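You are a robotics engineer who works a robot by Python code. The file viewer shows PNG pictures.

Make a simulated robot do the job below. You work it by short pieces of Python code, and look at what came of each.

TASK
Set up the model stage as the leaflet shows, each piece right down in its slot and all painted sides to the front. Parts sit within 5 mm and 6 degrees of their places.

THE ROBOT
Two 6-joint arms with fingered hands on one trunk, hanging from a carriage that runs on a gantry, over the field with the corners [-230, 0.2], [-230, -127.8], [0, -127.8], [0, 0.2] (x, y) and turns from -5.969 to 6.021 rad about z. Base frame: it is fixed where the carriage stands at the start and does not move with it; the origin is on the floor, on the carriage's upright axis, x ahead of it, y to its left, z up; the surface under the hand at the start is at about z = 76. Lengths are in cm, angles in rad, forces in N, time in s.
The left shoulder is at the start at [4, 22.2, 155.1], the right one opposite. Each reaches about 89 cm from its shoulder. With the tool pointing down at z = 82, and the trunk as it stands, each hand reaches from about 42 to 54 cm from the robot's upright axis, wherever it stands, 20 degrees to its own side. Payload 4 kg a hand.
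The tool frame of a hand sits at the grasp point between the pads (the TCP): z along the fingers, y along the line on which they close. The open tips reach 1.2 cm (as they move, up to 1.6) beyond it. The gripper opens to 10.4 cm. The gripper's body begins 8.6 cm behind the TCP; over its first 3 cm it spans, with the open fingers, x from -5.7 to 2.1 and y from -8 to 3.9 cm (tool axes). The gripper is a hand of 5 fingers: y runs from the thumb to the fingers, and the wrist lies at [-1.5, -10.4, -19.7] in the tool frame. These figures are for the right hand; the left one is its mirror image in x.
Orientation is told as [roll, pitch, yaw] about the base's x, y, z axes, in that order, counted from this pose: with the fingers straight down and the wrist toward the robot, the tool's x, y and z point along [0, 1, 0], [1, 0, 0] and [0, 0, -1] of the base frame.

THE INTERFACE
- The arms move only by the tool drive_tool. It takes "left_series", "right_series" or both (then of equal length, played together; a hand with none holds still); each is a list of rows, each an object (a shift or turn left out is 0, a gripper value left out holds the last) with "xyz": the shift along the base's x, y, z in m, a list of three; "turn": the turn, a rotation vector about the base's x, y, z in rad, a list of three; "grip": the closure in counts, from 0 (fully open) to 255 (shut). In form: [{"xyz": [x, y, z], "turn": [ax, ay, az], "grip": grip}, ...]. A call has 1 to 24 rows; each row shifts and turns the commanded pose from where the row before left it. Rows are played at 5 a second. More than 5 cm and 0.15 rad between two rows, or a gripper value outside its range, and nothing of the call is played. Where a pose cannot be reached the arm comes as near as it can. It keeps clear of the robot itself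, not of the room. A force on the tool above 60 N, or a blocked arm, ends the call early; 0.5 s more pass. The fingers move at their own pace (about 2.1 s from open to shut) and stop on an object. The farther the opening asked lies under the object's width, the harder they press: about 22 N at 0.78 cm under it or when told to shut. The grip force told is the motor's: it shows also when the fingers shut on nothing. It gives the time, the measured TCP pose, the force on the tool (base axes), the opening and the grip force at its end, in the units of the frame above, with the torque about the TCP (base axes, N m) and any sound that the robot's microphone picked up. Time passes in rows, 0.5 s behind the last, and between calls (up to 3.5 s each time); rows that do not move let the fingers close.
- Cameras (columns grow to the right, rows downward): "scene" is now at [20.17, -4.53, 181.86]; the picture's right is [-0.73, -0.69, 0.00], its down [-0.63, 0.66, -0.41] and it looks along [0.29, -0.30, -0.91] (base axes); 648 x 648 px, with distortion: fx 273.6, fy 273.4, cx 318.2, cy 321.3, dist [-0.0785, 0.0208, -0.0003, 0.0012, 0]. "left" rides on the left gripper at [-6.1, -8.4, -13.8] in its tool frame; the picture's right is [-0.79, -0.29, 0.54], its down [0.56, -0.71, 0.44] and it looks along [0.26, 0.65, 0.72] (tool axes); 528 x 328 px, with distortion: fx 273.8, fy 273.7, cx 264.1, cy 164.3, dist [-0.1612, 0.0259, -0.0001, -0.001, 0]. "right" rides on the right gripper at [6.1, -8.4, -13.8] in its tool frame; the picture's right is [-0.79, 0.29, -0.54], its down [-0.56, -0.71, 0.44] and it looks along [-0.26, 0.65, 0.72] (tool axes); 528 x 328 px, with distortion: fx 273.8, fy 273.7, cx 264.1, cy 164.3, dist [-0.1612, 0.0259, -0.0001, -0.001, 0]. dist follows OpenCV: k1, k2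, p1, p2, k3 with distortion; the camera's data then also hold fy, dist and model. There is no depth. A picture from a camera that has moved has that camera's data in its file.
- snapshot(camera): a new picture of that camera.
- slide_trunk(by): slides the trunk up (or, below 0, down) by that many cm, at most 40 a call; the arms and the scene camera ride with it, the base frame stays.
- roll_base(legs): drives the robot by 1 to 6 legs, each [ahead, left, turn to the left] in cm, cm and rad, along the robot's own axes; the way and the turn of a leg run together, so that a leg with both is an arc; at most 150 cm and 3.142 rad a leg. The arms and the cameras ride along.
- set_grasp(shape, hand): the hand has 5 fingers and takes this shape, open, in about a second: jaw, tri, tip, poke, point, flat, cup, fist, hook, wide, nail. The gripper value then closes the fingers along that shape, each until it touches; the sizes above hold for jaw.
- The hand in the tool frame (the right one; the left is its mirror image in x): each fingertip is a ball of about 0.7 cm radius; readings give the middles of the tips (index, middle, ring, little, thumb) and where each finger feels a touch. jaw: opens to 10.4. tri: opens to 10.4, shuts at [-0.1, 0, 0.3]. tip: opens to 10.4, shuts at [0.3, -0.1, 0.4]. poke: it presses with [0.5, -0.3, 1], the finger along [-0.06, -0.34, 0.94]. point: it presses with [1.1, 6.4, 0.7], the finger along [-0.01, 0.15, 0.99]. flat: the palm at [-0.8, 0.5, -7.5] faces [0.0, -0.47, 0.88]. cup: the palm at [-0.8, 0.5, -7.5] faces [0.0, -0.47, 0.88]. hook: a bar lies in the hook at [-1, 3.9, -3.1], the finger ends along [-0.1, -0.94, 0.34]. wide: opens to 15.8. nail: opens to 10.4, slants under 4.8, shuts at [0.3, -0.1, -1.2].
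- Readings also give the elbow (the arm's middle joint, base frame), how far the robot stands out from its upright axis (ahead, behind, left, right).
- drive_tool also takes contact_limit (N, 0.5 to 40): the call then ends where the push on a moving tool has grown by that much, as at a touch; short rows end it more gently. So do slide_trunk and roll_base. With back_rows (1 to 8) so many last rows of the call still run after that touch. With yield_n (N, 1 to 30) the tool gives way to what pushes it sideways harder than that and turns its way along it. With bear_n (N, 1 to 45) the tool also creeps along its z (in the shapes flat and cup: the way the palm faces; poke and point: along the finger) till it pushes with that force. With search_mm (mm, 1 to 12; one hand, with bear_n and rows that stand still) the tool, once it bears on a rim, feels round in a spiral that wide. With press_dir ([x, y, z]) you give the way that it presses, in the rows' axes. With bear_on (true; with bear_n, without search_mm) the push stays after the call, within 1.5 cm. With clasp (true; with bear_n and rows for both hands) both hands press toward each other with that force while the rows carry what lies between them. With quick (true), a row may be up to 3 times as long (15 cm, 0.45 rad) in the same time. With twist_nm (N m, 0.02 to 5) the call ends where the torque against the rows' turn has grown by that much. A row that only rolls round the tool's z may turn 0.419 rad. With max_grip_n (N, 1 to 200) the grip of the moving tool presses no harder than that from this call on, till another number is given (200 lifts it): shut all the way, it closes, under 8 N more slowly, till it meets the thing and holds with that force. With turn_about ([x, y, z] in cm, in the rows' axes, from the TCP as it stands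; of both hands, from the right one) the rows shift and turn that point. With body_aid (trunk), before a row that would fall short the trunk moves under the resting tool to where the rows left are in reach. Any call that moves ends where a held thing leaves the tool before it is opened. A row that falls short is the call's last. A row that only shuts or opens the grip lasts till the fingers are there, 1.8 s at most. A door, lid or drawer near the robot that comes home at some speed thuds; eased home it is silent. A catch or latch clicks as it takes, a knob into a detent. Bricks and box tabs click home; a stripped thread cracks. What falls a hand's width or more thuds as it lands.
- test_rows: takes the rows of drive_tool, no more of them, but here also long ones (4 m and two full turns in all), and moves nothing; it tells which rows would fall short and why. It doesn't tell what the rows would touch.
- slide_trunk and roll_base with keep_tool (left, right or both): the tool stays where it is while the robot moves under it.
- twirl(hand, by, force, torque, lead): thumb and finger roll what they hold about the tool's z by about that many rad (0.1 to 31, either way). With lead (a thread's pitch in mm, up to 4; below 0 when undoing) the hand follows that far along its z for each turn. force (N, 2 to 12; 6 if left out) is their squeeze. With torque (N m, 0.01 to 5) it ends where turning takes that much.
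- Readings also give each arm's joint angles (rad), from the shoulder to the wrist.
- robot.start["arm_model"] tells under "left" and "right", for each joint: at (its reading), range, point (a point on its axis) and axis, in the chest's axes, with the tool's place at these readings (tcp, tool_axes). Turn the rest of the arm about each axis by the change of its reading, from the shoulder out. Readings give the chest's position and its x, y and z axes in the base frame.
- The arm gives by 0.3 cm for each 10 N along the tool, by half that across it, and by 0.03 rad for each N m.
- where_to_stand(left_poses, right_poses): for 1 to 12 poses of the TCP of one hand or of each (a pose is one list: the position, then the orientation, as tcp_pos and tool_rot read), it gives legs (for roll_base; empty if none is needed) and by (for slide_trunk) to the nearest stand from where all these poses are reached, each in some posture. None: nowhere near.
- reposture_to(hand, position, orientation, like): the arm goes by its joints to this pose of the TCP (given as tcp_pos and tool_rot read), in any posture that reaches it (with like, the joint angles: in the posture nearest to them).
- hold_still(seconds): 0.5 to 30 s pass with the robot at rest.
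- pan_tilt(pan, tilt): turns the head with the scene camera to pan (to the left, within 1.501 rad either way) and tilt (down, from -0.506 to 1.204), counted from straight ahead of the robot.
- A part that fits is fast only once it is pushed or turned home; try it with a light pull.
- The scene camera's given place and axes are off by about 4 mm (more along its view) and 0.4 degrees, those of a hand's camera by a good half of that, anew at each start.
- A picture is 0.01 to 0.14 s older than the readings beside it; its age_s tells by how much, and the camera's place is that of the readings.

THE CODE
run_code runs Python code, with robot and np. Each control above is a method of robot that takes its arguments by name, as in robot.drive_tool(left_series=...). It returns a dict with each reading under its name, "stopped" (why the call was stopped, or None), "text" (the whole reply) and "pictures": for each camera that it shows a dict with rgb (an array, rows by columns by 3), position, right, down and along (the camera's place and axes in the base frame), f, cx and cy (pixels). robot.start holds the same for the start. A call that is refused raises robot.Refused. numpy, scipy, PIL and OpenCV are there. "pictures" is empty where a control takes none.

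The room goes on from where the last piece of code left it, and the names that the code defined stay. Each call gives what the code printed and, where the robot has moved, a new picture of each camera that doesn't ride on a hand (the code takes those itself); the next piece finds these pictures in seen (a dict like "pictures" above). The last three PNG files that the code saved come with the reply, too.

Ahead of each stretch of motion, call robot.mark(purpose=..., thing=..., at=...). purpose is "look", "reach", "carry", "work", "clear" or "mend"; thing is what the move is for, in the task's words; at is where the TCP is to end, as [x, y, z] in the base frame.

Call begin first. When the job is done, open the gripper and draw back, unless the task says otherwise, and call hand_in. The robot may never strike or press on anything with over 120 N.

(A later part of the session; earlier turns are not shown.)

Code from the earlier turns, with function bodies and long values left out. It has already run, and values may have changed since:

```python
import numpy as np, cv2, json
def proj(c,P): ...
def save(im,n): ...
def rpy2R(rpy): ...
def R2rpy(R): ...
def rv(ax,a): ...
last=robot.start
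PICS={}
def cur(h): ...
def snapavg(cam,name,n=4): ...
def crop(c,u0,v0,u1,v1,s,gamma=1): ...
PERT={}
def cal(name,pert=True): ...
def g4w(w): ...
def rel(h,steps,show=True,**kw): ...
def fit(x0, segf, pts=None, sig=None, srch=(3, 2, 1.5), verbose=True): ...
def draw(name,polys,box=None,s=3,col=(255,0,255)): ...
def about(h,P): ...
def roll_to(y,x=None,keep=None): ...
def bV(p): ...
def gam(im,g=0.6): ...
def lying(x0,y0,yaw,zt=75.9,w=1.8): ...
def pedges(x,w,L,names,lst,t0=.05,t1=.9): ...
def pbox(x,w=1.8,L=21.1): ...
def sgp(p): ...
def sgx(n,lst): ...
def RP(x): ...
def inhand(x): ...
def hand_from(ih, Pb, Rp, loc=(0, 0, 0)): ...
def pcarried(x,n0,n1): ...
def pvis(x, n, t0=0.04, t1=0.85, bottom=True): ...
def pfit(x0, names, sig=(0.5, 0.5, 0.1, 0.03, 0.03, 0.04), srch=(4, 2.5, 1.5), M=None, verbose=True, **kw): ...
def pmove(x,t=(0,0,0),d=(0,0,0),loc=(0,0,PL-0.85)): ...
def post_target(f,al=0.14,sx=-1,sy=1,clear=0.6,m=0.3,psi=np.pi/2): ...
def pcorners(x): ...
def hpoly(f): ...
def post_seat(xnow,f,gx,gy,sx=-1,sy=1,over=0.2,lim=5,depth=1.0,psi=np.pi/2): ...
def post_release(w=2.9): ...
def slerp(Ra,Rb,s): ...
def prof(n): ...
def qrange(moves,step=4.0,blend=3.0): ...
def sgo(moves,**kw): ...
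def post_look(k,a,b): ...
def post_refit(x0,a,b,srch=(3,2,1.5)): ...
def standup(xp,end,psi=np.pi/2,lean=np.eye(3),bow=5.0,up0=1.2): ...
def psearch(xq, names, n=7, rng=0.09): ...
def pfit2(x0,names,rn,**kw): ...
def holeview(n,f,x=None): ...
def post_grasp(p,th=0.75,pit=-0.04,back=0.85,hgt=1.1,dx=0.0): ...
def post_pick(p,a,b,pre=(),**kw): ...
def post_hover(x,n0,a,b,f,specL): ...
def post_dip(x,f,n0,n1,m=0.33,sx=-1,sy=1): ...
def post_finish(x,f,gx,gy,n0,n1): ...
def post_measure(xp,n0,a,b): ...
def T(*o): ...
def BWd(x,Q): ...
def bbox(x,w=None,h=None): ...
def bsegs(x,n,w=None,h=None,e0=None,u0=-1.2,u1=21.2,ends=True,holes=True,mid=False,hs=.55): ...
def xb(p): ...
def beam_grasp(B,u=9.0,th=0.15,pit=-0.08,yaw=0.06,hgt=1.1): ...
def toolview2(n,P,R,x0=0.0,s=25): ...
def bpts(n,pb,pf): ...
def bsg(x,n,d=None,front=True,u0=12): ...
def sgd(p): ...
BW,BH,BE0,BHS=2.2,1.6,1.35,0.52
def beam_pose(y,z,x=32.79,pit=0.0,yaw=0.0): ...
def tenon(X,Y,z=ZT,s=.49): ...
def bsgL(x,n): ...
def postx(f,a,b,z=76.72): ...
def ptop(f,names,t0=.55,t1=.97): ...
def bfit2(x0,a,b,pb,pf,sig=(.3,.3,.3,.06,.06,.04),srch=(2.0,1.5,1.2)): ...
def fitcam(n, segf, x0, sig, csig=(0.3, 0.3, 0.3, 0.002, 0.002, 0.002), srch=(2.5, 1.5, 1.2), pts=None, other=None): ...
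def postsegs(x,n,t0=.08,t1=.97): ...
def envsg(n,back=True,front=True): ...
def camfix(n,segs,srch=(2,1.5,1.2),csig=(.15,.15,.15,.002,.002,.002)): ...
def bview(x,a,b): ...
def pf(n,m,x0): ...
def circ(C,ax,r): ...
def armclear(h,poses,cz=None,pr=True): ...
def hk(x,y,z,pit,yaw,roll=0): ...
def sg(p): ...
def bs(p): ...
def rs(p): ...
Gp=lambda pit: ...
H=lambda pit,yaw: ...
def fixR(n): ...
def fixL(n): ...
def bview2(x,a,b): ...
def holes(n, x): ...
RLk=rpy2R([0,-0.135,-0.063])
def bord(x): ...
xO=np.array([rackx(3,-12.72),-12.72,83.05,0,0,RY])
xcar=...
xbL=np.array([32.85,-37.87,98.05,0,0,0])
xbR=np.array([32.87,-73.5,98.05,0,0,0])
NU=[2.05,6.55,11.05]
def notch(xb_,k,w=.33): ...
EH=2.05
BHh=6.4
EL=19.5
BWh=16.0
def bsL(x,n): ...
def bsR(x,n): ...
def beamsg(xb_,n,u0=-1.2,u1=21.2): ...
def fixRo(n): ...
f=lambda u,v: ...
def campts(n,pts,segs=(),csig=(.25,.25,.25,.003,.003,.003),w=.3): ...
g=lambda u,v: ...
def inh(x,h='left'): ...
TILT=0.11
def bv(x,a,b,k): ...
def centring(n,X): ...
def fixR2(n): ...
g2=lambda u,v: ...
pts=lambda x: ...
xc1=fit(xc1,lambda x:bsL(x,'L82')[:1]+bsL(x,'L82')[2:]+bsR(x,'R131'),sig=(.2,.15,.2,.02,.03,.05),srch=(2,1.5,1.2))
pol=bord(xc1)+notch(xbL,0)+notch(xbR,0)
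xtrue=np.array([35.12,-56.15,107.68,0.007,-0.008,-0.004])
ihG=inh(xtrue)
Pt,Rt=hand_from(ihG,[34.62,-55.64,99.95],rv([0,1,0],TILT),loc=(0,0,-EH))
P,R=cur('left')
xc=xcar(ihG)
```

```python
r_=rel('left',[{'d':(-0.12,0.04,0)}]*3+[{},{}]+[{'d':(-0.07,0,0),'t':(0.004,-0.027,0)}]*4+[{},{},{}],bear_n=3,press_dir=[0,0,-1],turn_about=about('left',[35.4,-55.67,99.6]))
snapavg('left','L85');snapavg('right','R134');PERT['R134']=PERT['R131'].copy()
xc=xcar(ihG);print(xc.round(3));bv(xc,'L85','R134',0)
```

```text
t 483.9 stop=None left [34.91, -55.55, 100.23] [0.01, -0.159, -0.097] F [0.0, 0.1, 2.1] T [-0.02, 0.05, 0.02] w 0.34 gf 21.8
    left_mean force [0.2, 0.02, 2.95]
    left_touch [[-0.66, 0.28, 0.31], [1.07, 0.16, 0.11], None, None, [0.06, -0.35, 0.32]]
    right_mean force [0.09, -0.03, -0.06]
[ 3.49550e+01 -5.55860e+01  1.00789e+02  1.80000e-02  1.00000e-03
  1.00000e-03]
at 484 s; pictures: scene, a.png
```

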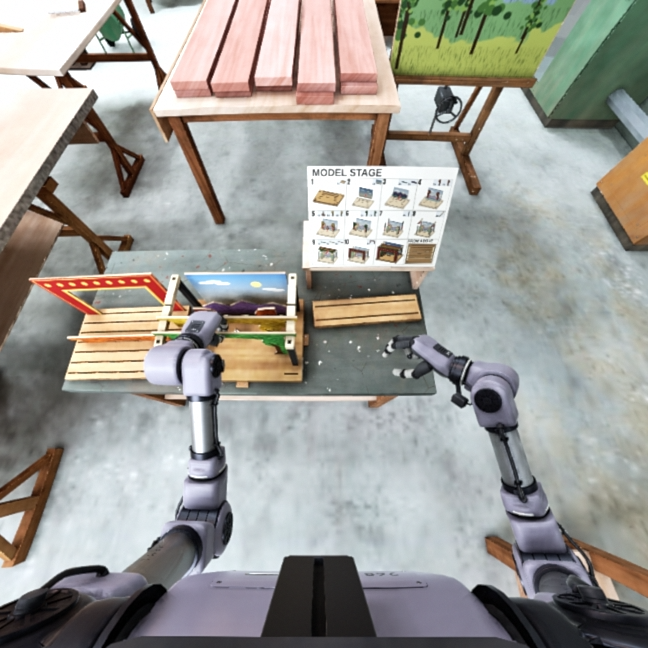

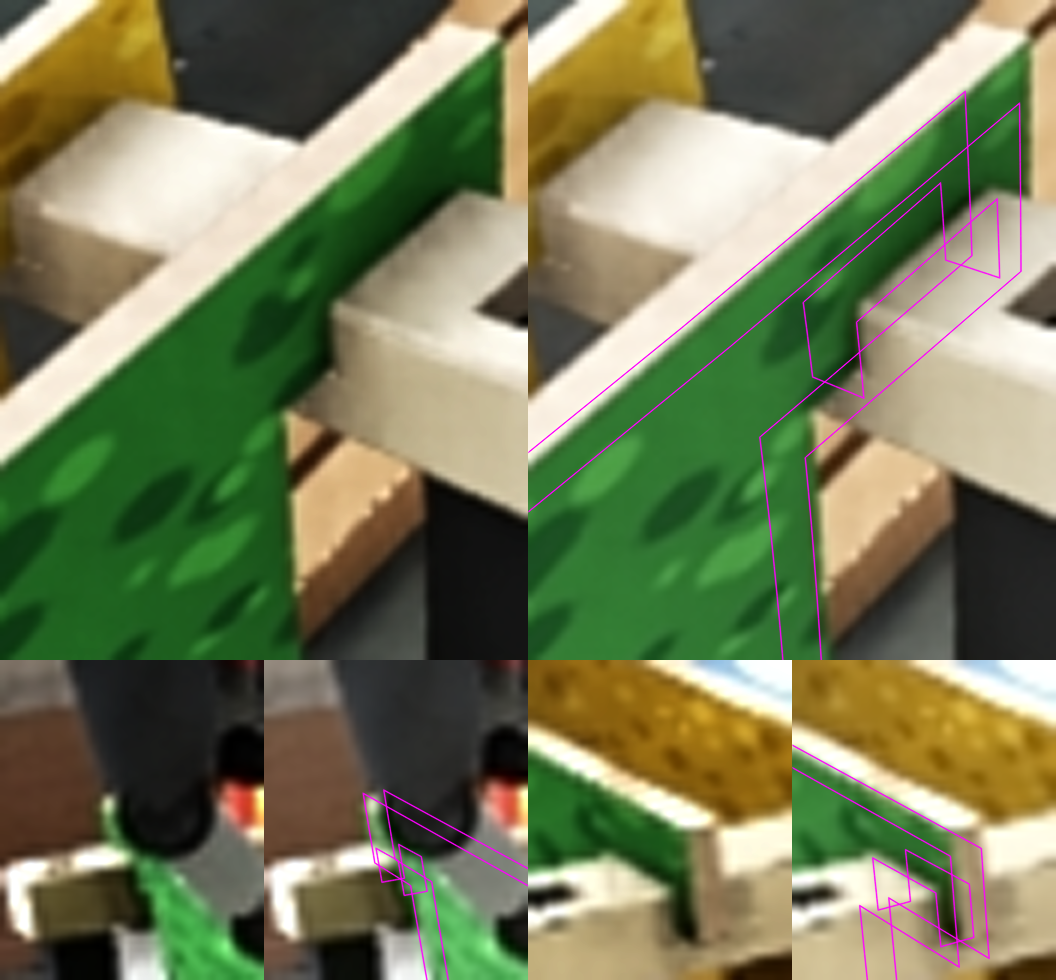

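```python
robot.mark(purpose='clear',thing='green border',at=[35,-55.6,103.3])
r_=rel('left',[{'g':g4w(1.5)},{'d':(0,0,0.8)},{'d':(0,0,2.3)}])
snapavg('right','R135');PERT['R135']=PERT['R131'].copy()
robot.mark(purpose='reach',thing='orange border',at=[40.7,-12.7,82.2])
roll_to(-62.2,-13.1)
Pg=np.array([xO[0]+0.02,-12.66,82.22])
r_=sgo({'left':[([38,-22,101],RLk),(Pg+[0,0,6],RLk),(Pg+[0,0,2.6],RLk)]},step=4.0,grip={'left':g4w(1.9)})
snapavg('left','L86');snapavg('scene','S21')
xGs=np.array([34.92,-55.67,100.7,0,0,0])
save(np.vstack([draw('L86',bord(xO),s=2),draw('R135',bord(xGs),box=(50,40,226,140),s=6)]),'a.png');save(np.hstack([crop(PICS['S21'],220,260,370,360,7)]),'b.png')
P,R=cur('left');print((np.array(last['left_fingertips'])@R.T+P).round(2)[[0,1,4]]);centring('S21',34.92)
```

```text
t 485.8 stop=None left [34.82, -55.46, 102.97] [0.01, -0.157, -0.097] F [-0.2, -1.3, -1.1] T [-0.05, -0.01, 0.02] w 1.46 gf 0.1
roll t 487.7 None [-13.01, -62.38, 141.09] [1.0, 0.0005, -0.0001] L [34.93, -36.5, 103.07] R [26.57, -80.5, 102.78]
left 11 min [-0.    0.06  0.    1.16  0.1  -1.34 -0.42] max [ 0.2   0.57  0.    2.14  0.79 -0.67  0.13] err 0.01
 check left n 11 min margin 0.37 max err 0.01 max dq 0.17 q_end [ 0.2   0.5   0.    1.16  0.79 -0.67 -0.42]
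t 490.4 stopped=None base [-13.15, -62.02, 0.0] chest [-13.01, -62.34, 141.09]
 left pos [40.73, -12.63, 84.81] rot [-0.001, -0.133, -0.066] F [-0.2, 0.0, -0.5] T [0.0, 0.01, 0.02] w 1.82 gf 0.1
 right pos [26.58, -80.46, 102.78] rot [0.602, -0.3, 0.443] F [-0.3, 0.0, -0.7] T [-0.01, -0.03, 0.03] w 3.49 gf 0.1
  left joints allow a turn about the tool's z of: [0.698, -2.094]
  err left [-0.    0.03 -0.01] [-0.001  0.002 -0.003] fk [-0.02 -0.1  -0.08]
[[ 42.36 -13.45  84.7 ]
 [ 42.48 -11.67  84.55]
 [ 39.07 -12.52  84.25]]
end [ 34.9 -36.2 100.7] -0.16 (3) 221,218,183>247,232,199 | 0.23 (4) 248,231,198>230,200,167
end [ 34.9 -75.2 100.7] -0.09 (9) 98,100,85>175,174,149
beam [ 48.5 -37.9  99.6] -1.67 (5) 71,66,58>115,106,92 | -1.05 (10) 165,155,136>245,241,228 | 1.29 (9) 239,237,230>169,164,155
beam [ 48.5 -73.5  99.6] -1.18 (15) 102,99,88>230,229,223 | 1.36 (14) 216,213,203>100,97,88
at 490 s; pictures: scene, a.png, b.png
```

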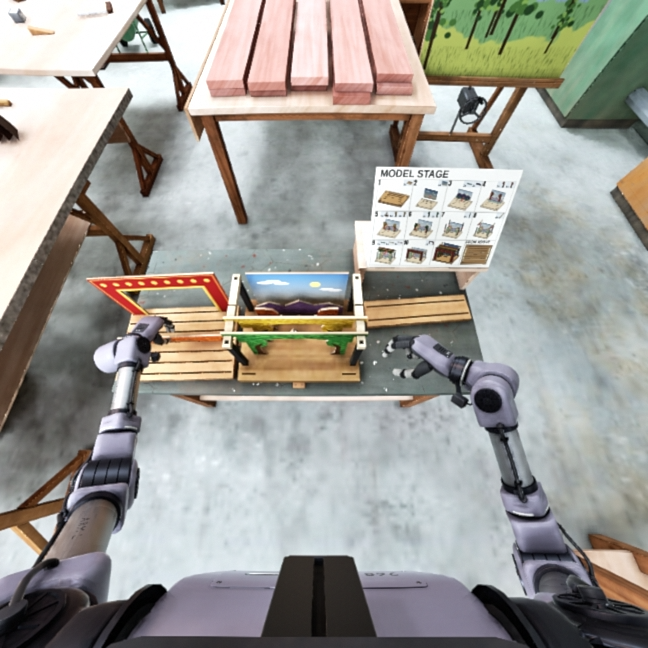

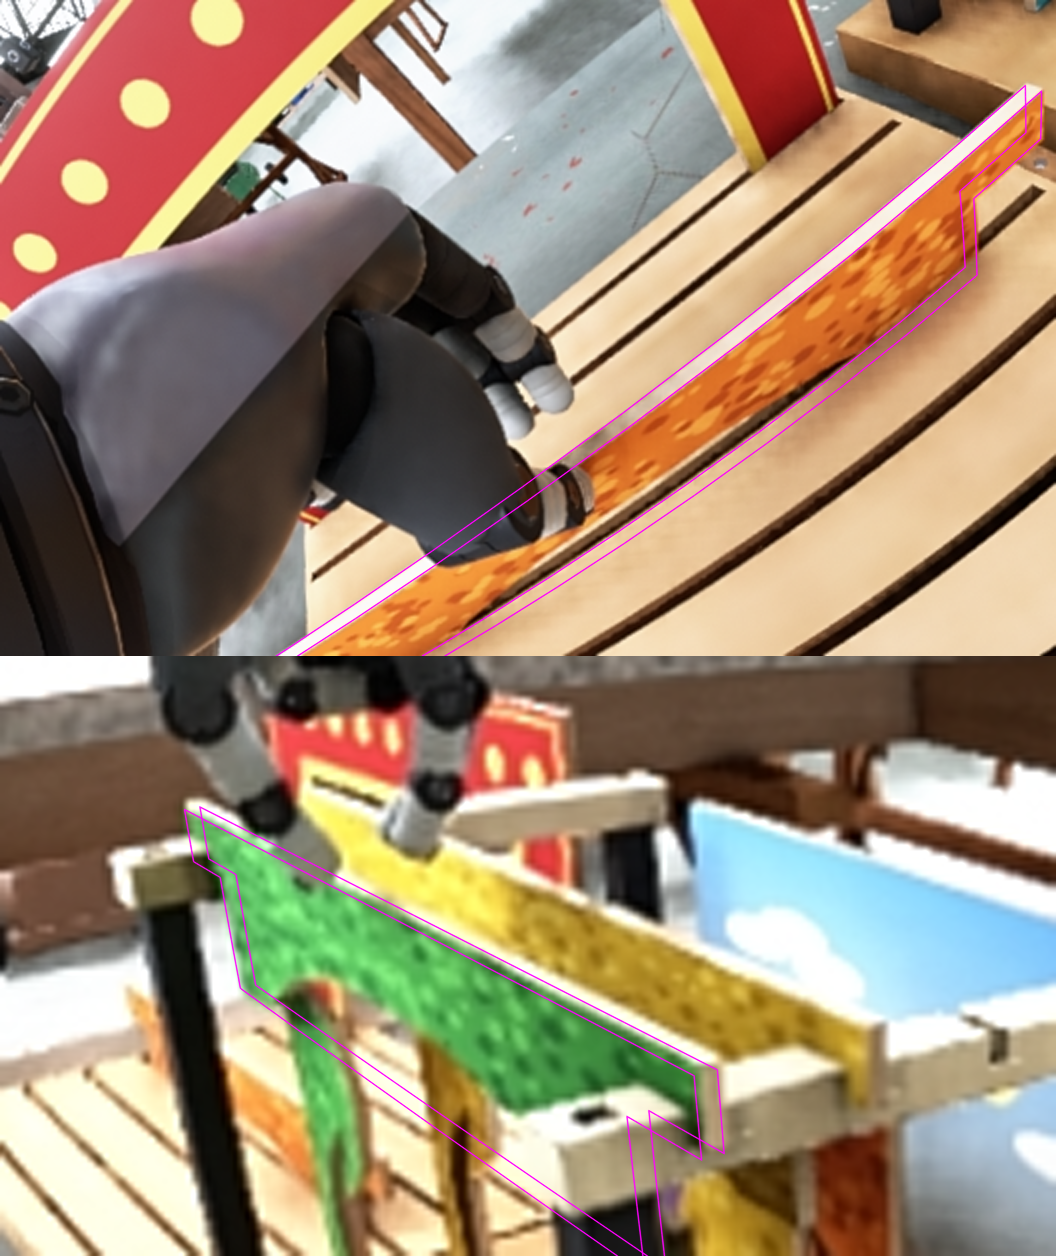

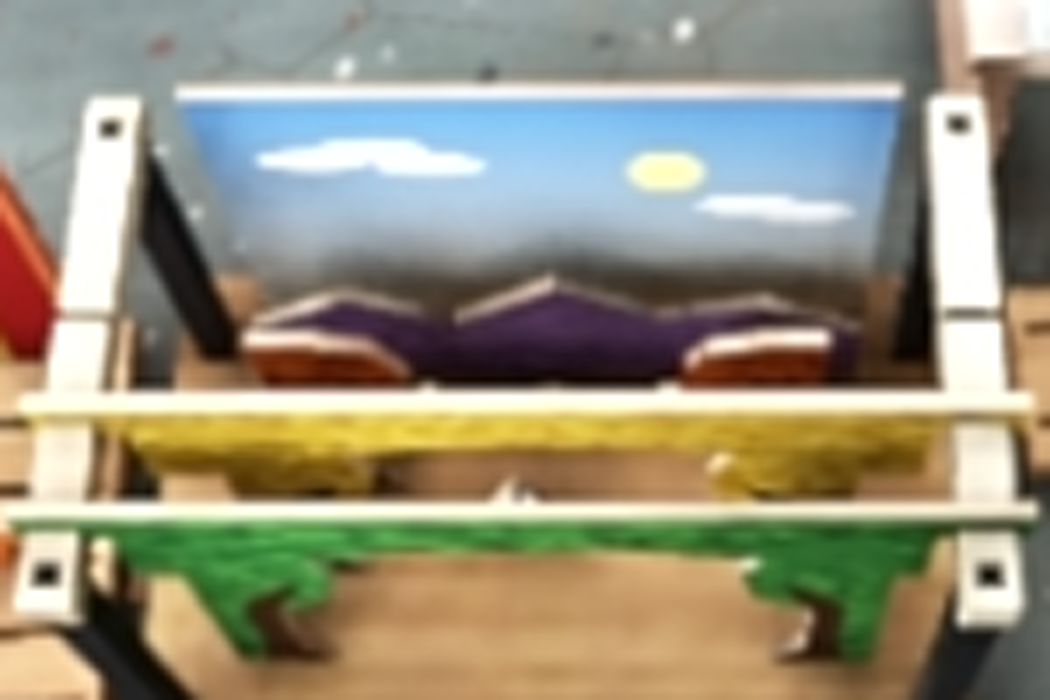

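```python
r_=rel('left',[{'d':(0,-0.03,-0.9)},{'d':(0,0,-0.9)},{'d':(0,0,-0.8)}],contact_limit=4)
if not r_['stopped']:
    r_=rel('left',[{'g':255},{}]);snapavg('left','L87')
    robot.mark(purpose='carry',thing='orange border into the rear notches',at=[43.9,-55.7,100.2])
    r_=rel('left',[{'d':(0,0,0.4)},{'d':(0,0,0.8)},{'d':(0,0,1.0)}],contact_limit=8)
    st=PICS['L87']['state'];P0=np.array(st['left_tcp_pos']);R0_=rpy2R(st['left_tool_rot'])
    ihO=(R0_.T@(xO[:3]+[0.03,0,0]-P0),R0_.T@RP(xO))
    if not r_['stopped'] and r_['left_gripper_force']>10 and r_['left_touch'][4]:
        RLp_=rpy2R([0,-0.133,-0.09])
        w=[([40.7,-13.4,98],RLk),([41,-16,105.5],RLp_),([42.5,-24,107.6],RLp_),([43.8,-36.8,107.0],RLp_)]
        r_=sgo({'left':w},step=4.0)
        roll_to(-81.1,-13.1)
        snapavg('left','L88');snapavg('right','R136');PERT['R136']=PERT['R131'].copy();fixR2('R136')
        xc=xcar(ihO);print(xc.round(3));pol=bord(xc)+notch(xbL,2)+notch(xbR,2)
        save(np.vstack([draw('L88',pol,s=2),draw('R136',pol,box=(90,20,266,140),s=6)]),'a.png')
```

```text
t 491.9 stop=None left [40.75, -12.81, 82.23] [0.0, -0.135, -0.064] F [0.0, 0.6, -0.6] T [-0.02, 0.04, 0.03] w 1.82 gf 0.1
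t 494.4 stop=None left [40.55, -12.6, 82.11] [0.0, -0.132, -0.063] F [-0.9, 0.1, 0.0] T [-0.01, -0.01, 0.03] w 0.21 gf 21.4
    left_mean force [-0.53, 0.11, 0.1]
    left_touch [[-0.64, 0.53, 0.31], [1.03, 0.52, 0.27], None, None, [0.07, -0.23, 0.28]]
    right_mean force [-0.06, -0.03, 0.11]
t 495.9 stop=None left [40.83, -12.66, 84.46] [0.001, -0.135, -0.063] F [-0.4, -0.8, -0.2] T [0.01, -0.02, 0.0] w 0.21 gf 22.5
    left_touch [[-0.69, 0.56, 0.32], [1.02, 0.38, 0.23], None, None, [0.13, -0.02, 0.27]]
left 13 min [ 0.1  -0.01  0.    1.2   0.05 -1.44 -0.38] max [ 0.31  0.73  0.    1.93  0.77 -0.69  0.09] err 0.00
 check left n 13 min margin 0.39 max err 0.00 max dq 0.15 q_end [ 0.31 -0.01  0.    1.91  0.05 -1.44 -0.08]
t 499.1 stopped=None base [-13.15, -62.02, 0.0] chest [-13.01, -62.33, 141.09]
 left pos [43.76, -36.76, 107.05] rot [-0.003, -0.131, -0.091] F [-0.2, -0.3, -0.7] T [0.01, -0.02, 0.0] w 0.15 gf 21.7
 right pos [26.58, -80.46, 102.78] rot [0.602, -0.3, 0.443] F [-0.6, -0.9, -0.1] T [0.01, 0.02, 0.02] w 3.49 gf 0.1
  left_touch: [[-0.7, 0.5, 0.19], [1.01, 0.47, 0.37], None, None, [0.13, -0.1, 0.34]]
  left joints allow a turn about the tool's z of: [1.571, -0.524]
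  err left [-0.04  0.04  0.05] [-0.003  0.002 -0.001] fk [-0.06 -0.02 -0.12]
roll t 501.0 None [-13.06, -81.51, 141.06] [1.0, 0.0014, 0.0] L [43.64, -55.76, 106.89] R [26.54, -99.36, 102.86]
R136 [ 0.195  0.339  0.201 -0.     0.002  0.001] [[-0.0, 0.4], [-0.8, 0.6], [-0.1, -0.1], [-0.8, 0.7], [-0.0, -0.4]] ['-0.08', '0.04', '-0.15', '0.01', '0.22', '0.19', '-0.33', '-0.18', '0.14', '0.08', '-0.11', '0.12', '0.50', '0.27']
[ 4.3833e+01 -5.5881e+01  1.0783e+02 -5.0000e-03  1.0000e-03  8.0000e-03]
at 501 s; pictures: scene, a.png
```

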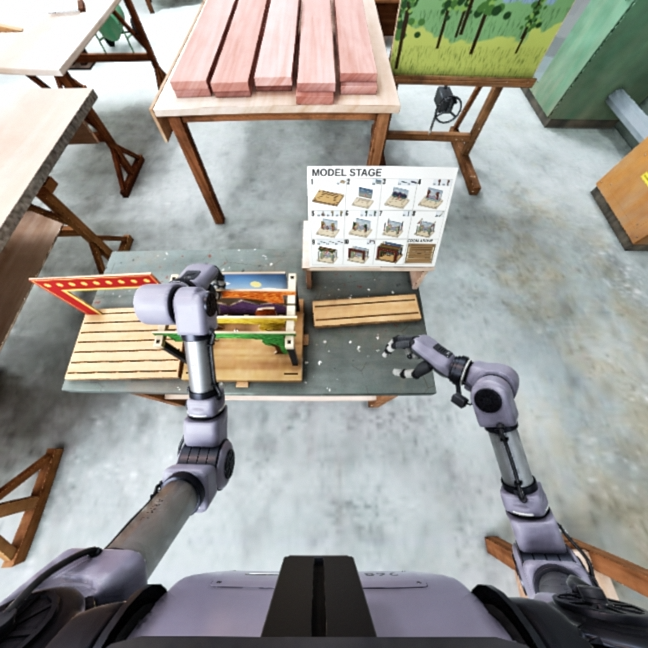

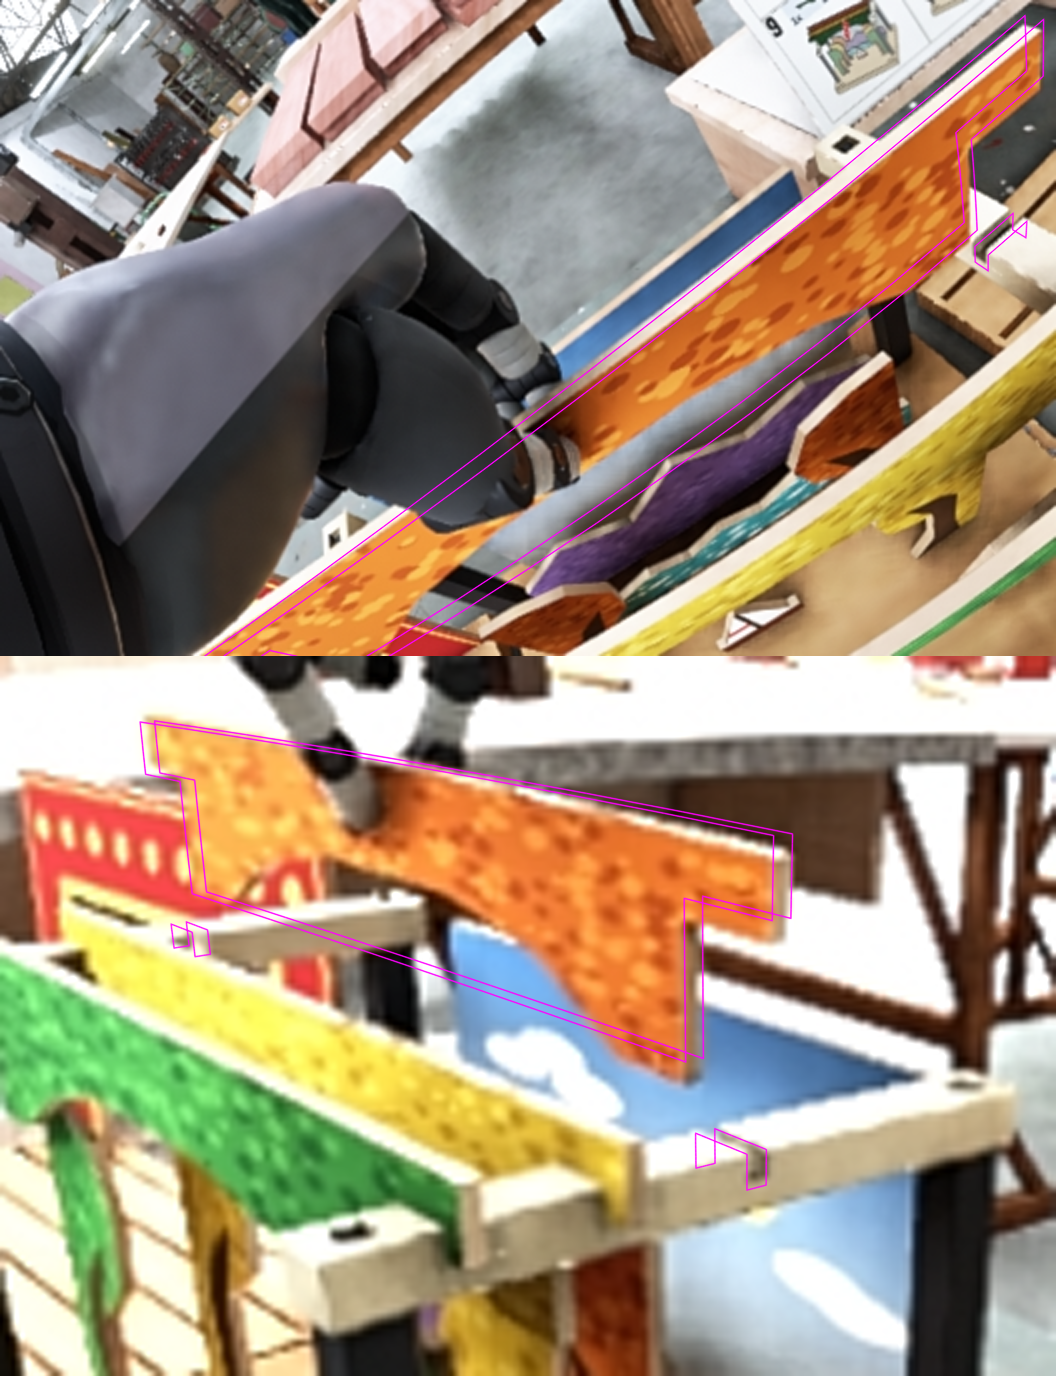

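```python
g3=lambda u,v:(90+u/6-.42,20+(v-656)/6-.42)
pts=lambda x:[('L88',BWd(x,[[-.3,-BWh,-EH]])[0],(969/2,150/2)),('L88',BWd(x,[[-.3,-BWh,-BHh]])[0],(969/2,240/2)),('R136',BWd(x,[[-.3,-EL,-EH]])[0],g3(770,940)),('R136',BWd(x,[[-.3,EL,0.15]])[0],g3(143,714)),('R136',BWd(x,[[-.3,-BWh,-BHh]])[0],g3(683,1083))]
xc1=fit(xc,None,pts=pts,sig=(.2,.2,.2,.05,.02,.1))
xtrue=xc1+[0,0.1,0,0,0,0];ihO=inh(xtrue)
Pt,Rt=hand_from(ihO,[43.55,-55.62,100.0],rv([0,1,0],TILT),loc=(0,0,-EH));print(Pt.round(2),np.round(R2rpy(Rt),3))
P,R=cur('left')
r_=sgo({'left':[(np.array([Pt[0],Pt[1],105.6]),slerp(R,Rt,.4)),(Pt,Rt)]},step=1.3,blend=0.8,contact_limit=4)
snapavg('left','L89');snapavg('right','R137');PERT['R137']=PERT['R136'].copy()
xc=xcar(ihO);print(xc.round(3));bv(xc,'L89','R137',2)
```

```text
pts [ 4.39120e+01 -5.58410e+01  1.07685e+02  1.60000e-02 -9.00000e-03
  5.00000e-03] [[-0.5, 0.4], [0.9, -0.3], [0.1, 0.4], [-0.3, -0.6], [0.3, -1.0]]
[ 43.41 -55.65 101.28] [-0.033 -0.014 -0.094]
left 6 min [ 0.3   0.    0.    1.77  0.07 -1.46 -0.07] max [ 0.31  0.01  0.    1.9   0.1  -1.41 -0.07] err 0.01
 check left n 6 min margin 0.40 max err 0.01 max dq 0.03 q_end [ 0.3   0.01  0.    1.77  0.1  -1.41 -0.07]
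t 504.0 stopped=None base [-13.0, -81.51, 0.003] chest [-13.06, -81.55, 141.06]
 left pos [43.39, -55.73, 101.27] rot [-0.03, -0.016, -0.089] F [0.2, 0.0, -0.8] T [-0.05, -0.01, -0.02] w 0.15 gf 22.4
 right pos [26.53, -99.39, 102.86] rot [0.602, -0.3, 0.443] F [0.6, 1.5, 0.3] T [0.0, -0.01, 0.0] w 3.49 gf 0.0
  left_touch: [[-0.64, 0.55, 0.27], [1.01, 0.28, 0.39], None, None, [0.15, -0.2, 0.29]]
  left joints allow a turn about the tool's z of: [1.745, -0.698]
  err left [-0.02 -0.08 -0.01] [ 0.002 -0.003  0.005] fk [ 0.04 -0.26 -0.06]
[ 4.37520e+01 -5.57000e+01  1.02027e+02  2.00000e-03  1.07000e-01
  5.00000e-03]
at 504 s; pictures: scene, a.png
```

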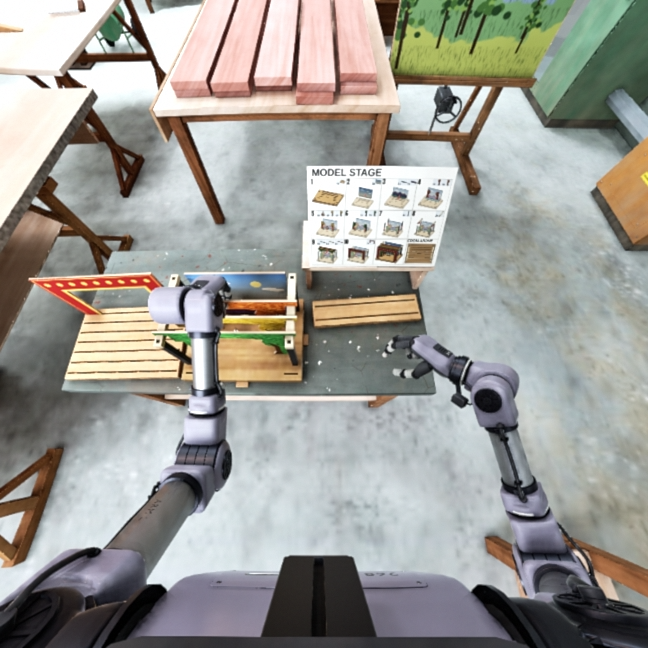

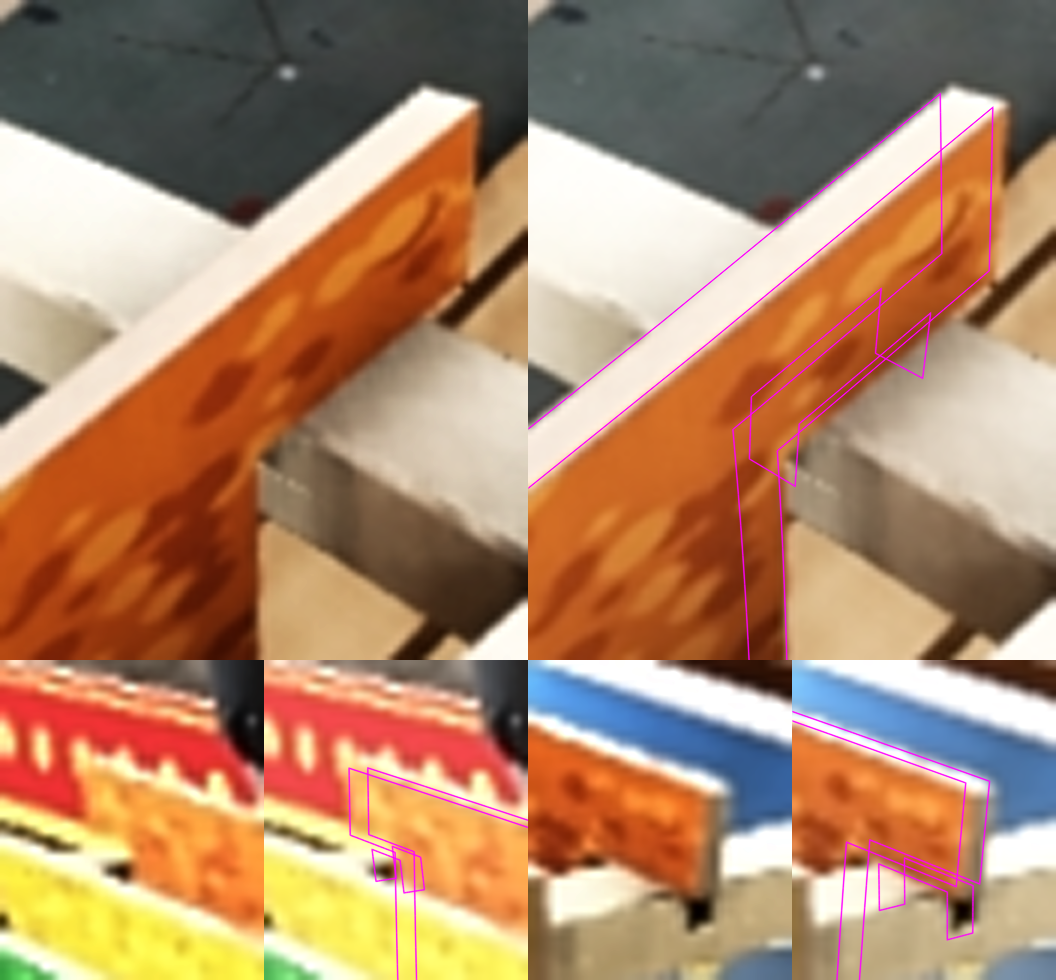

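```python
r_=rel('left',[{'d':(0,0.05,-0.1)},{},{}]+[{'d':(0.175,0,0)}]*6+[{},{}],bear_n=2,press_dir=[0,0,-1])
snapavg('left','L90');snapavg('right','R138');PERT['R138']=PERT['R136'].copy()
xc=xcar(ihO);print(xc.round(3));bv(xc,'L90','R138',2)
```

```text
t 506.5 stop=None left [44.45, -55.47, 100.81] [-0.03, -0.016, -0.089] F [0.4, -0.4, -1.1] T [0.0, -0.02, 0.0] w 0.14 gf 21.8
    left_mean force [0.2, -0.42, -0.24]
    left_touch [[-0.71, 0.6, 0.32], [1.04, 0.42, 0.33], None, None, [0.12, -0.1, 0.3]]
    right_mean force [-0.32, -0.18, 0.51]
[ 4.48120e+01 -5.54400e+01  1.01567e+02  2.00000e-03  1.07000e-01
  5.00000e-03]
at 507 s; pictures: scene, a.png
```

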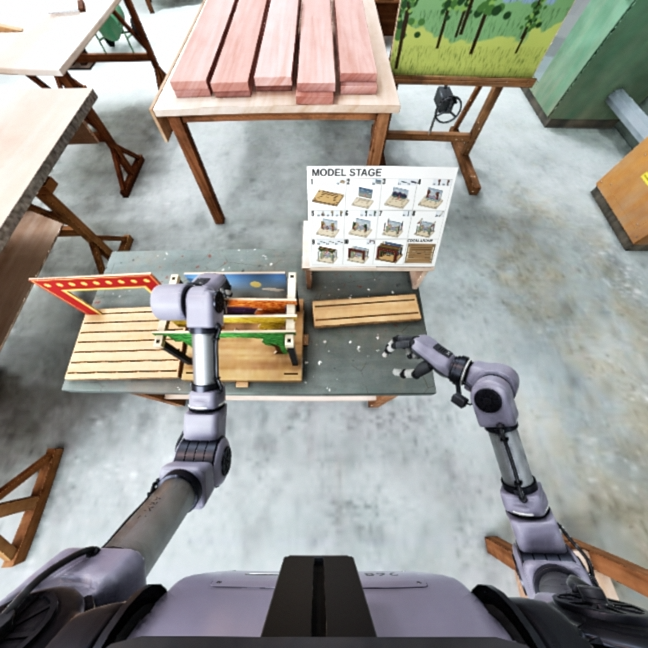

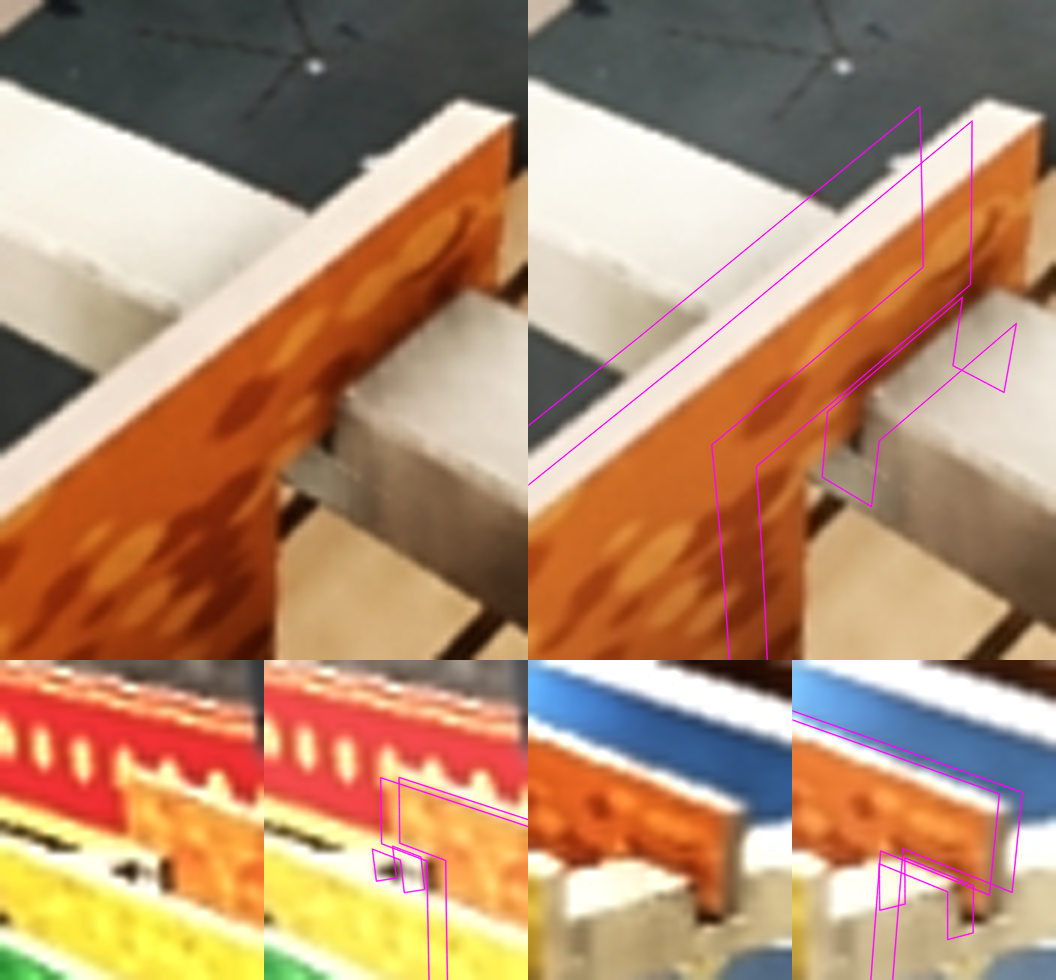

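```python
fixR2('R138')
c=cal('R138');u1,v1=np.round(proj(cal('R137'),BWd(xbR,[[NU[2],0,BH]])[0])).astype(int);u2,v2=np.round(proj(cal('R137'),BWd(xbL,[[NU[2],0,BH]])[0])).astype(int);print(u1,v1,u2,v2)
snapavg('scene','S22')
A=gam(crop(PICS['R138'],u2-25,v2-22,u2+41,v2+22,16),1.6);B=gam(crop(PICS['S22'],150,280,310,345,6.6),1.3)
save(np.vstack([A,B[:,:1056]]),'a.png');save(crop(PICS['L90'],0,0,528,328,2),'b.png')
```

```text
R138 [-0.31   0.539  0.097 -0.003 -0.005  0.002] [[-1.0, 0.1], [-0.1, 0.7], [-0.4, -0.1], [-0.6, -0.1], [0.2, -1.2]] ['0.35', '-0.12', '0.20', '-0.05', '0.14', '0.32', '-0.35', '-0.02', '0.14', '-0.12', '-0.02', '-0.09', '0.00', '-0.36']
211 100 121 65
at 507 s; pictures: a.png, b.png
```

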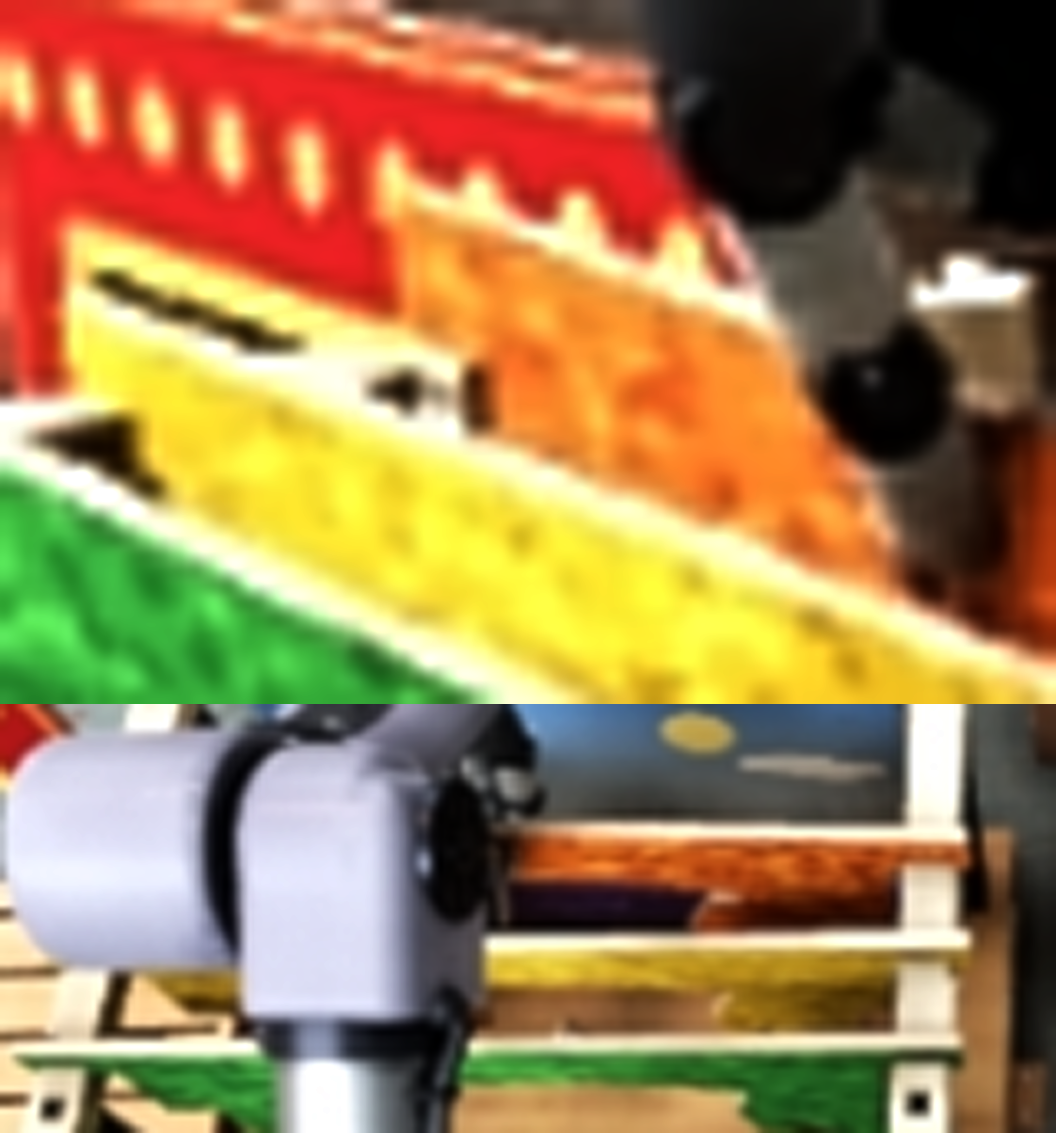

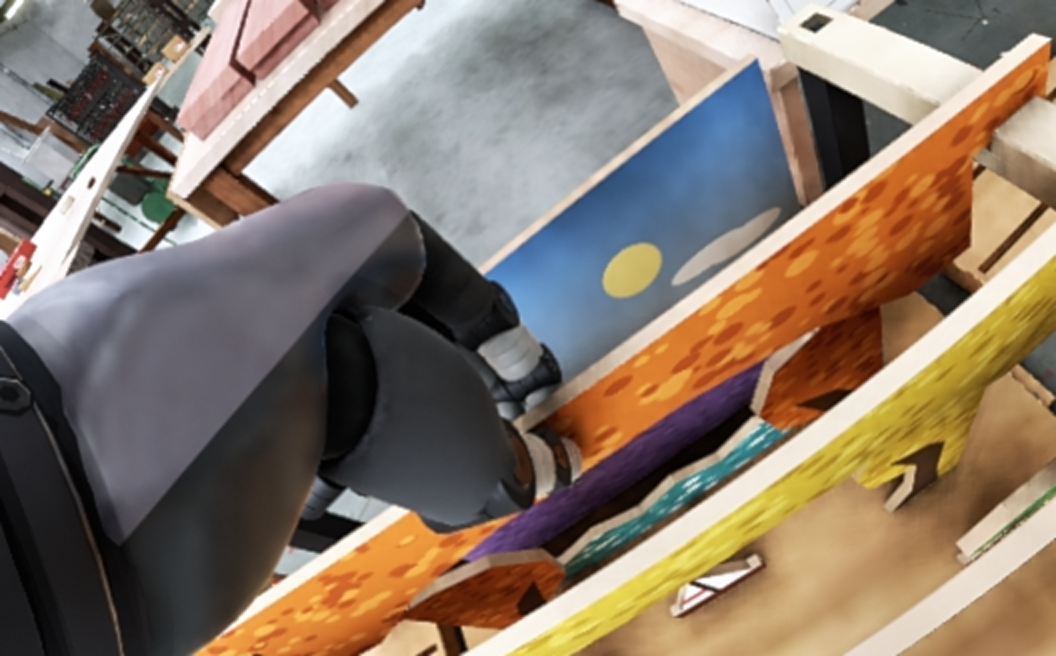

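```python
robot.mark(purpose='mend',thing='orange border: left ear into its notch',at=[43.5,-55.6,100.2])
rows=[{'d':(-0.1,-0.04,0),'t':(-0.006,-0.02,0)}]*2+[{'d':(-0.13,-0.02,0),'t':(0,-0.028,0)}]*4+[{'d':(-0.12,0,0)}]*3+[{},{},{}]
r_=rel('left',rows,bear_n=2.5,press_dir=[0,0,-1],turn_about=about('left',[44.6,-55.6,99.5]))
snapavg('left','L91');snapavg('right','R139');PERT['R139']=PERT['R136'].copy()
xc=xcar(ihO);print(xc.round(3));bv(xc,'L91','R139',2)
save(gam(crop(PICS['R139'],u2-25,v2-22,u2+41,v2+22,16),1.6),'b.png')
```

```text
t 509.1 stop=None left [43.2, -55.74, 100.25] [-0.029, -0.162, -0.091] F [1.8, -0.5, -0.5] T [0.0, 0.02, 0.02] w 0.17 gf 22.2
    left_mean force [1.46, 0.19, -0.25]
    left_touch [[-0.75, 0.47, 0.34], [0.97, 0.29, 0.32], None, None, [0.13, -0.22, 0.29]]
    right_mean force [0.04, 0.1, 0.16]
[ 4.34490e+01 -5.57010e+01  1.01051e+02 -1.00000e-02 -3.80000e-02
  3.00000e-03]
at 509 s; pictures: scene, a.png, b.png
```

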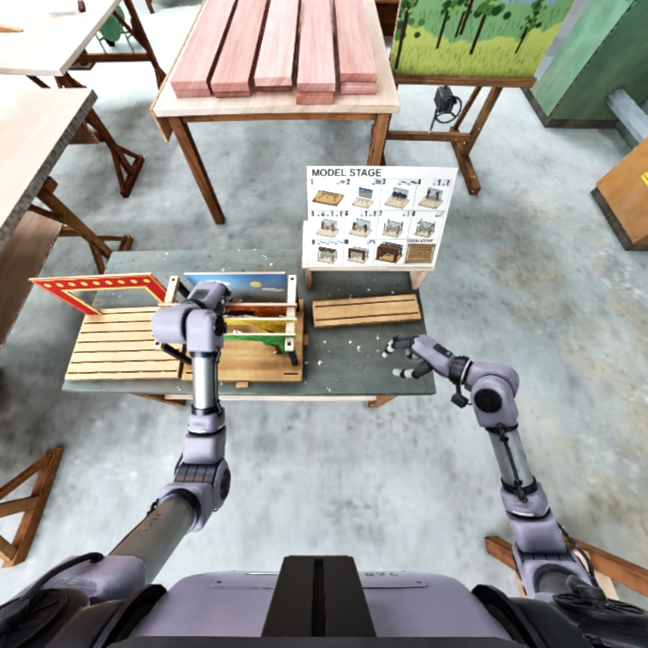

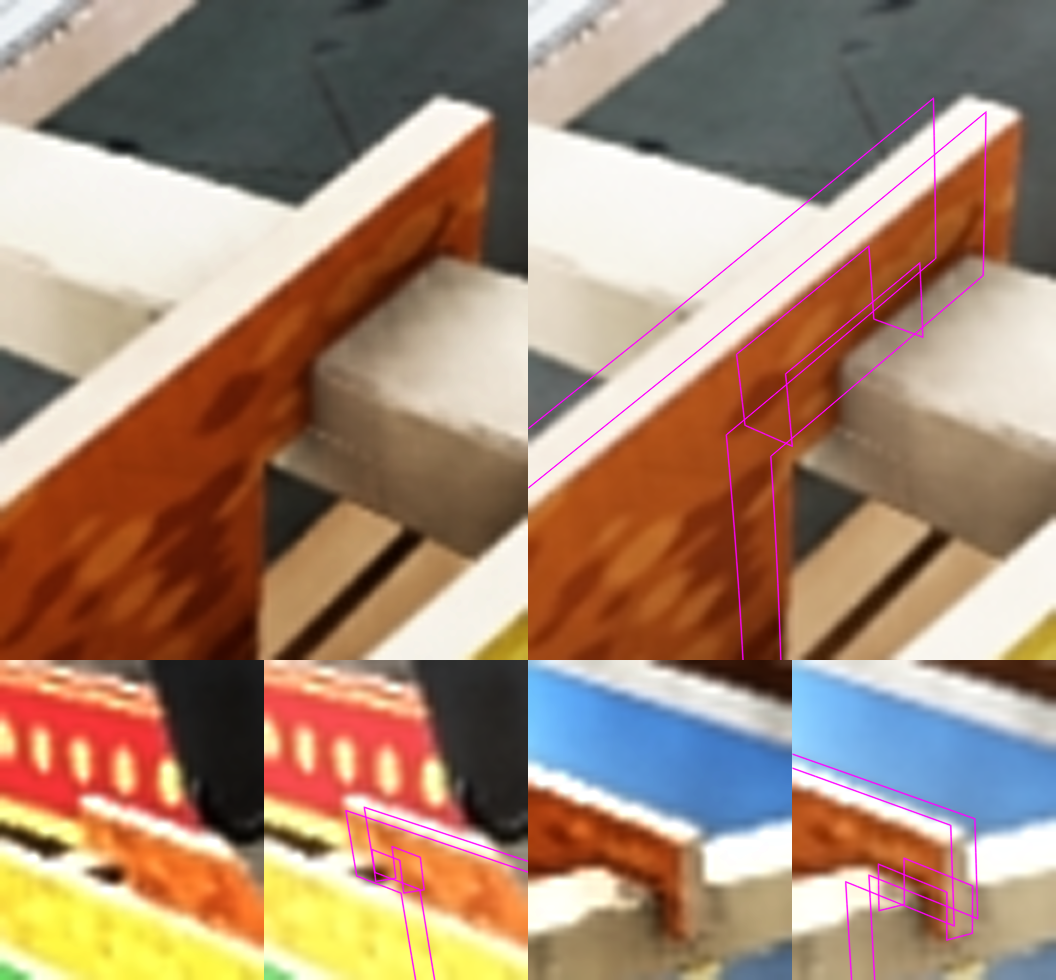

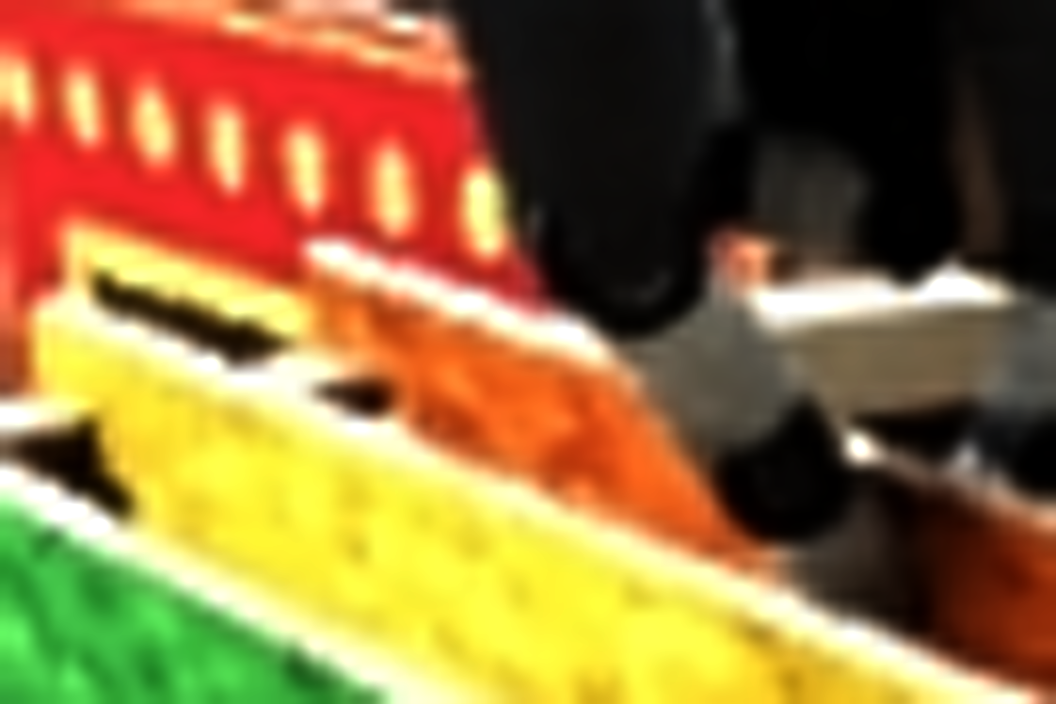

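```python
robot.mark(purpose='work',thing='orange border: press into its notches',at=[43.7,-55.7,100.0])
rows=[{'d':(0.125,0.01,0),'t':(0.002,0.009,0)}]*4+[{},{},{},{}]
r_=rel('left',rows,bear_n=3.5,press_dir=[0,0,-1],turn_about=about('left',[43.45,-55.7,99.2]))
snapavg('left','L92');snapavg('right','R140');PERT['R140']=PERT['R136'].copy()
xc=xcar(ihO);print(xc.round(3));bv(xc,'L92','R140',2)
save(gam(crop(PICS['R140'],u2-25,v2-22,u2+41,v2+22,16),1.6),'b.png')
```

```text
t 510.9 stop=None left [43.74, -55.59, 100.11] [-0.024, -0.135, -0.089] F [0.2, -0.1, 2.0] T [0.02, 0.03, 0.02] w 0.16 gf 22.2
    left_mean force [0.09, -0.4, 2.7]
    left_touch [[-0.78, 0.5, 0.27], [1.02, 0.36, 0.36], None, None, [0.2, -0.19, 0.29]]
    right_mean force [0.04, -0.05, 0.3]
[ 4.40100e+01 -5.55560e+01  1.00905e+02 -3.00000e-03 -1.20000e-02
  5.00000e-03]
at 511 s; pictures: scene, a.png, b.png
```

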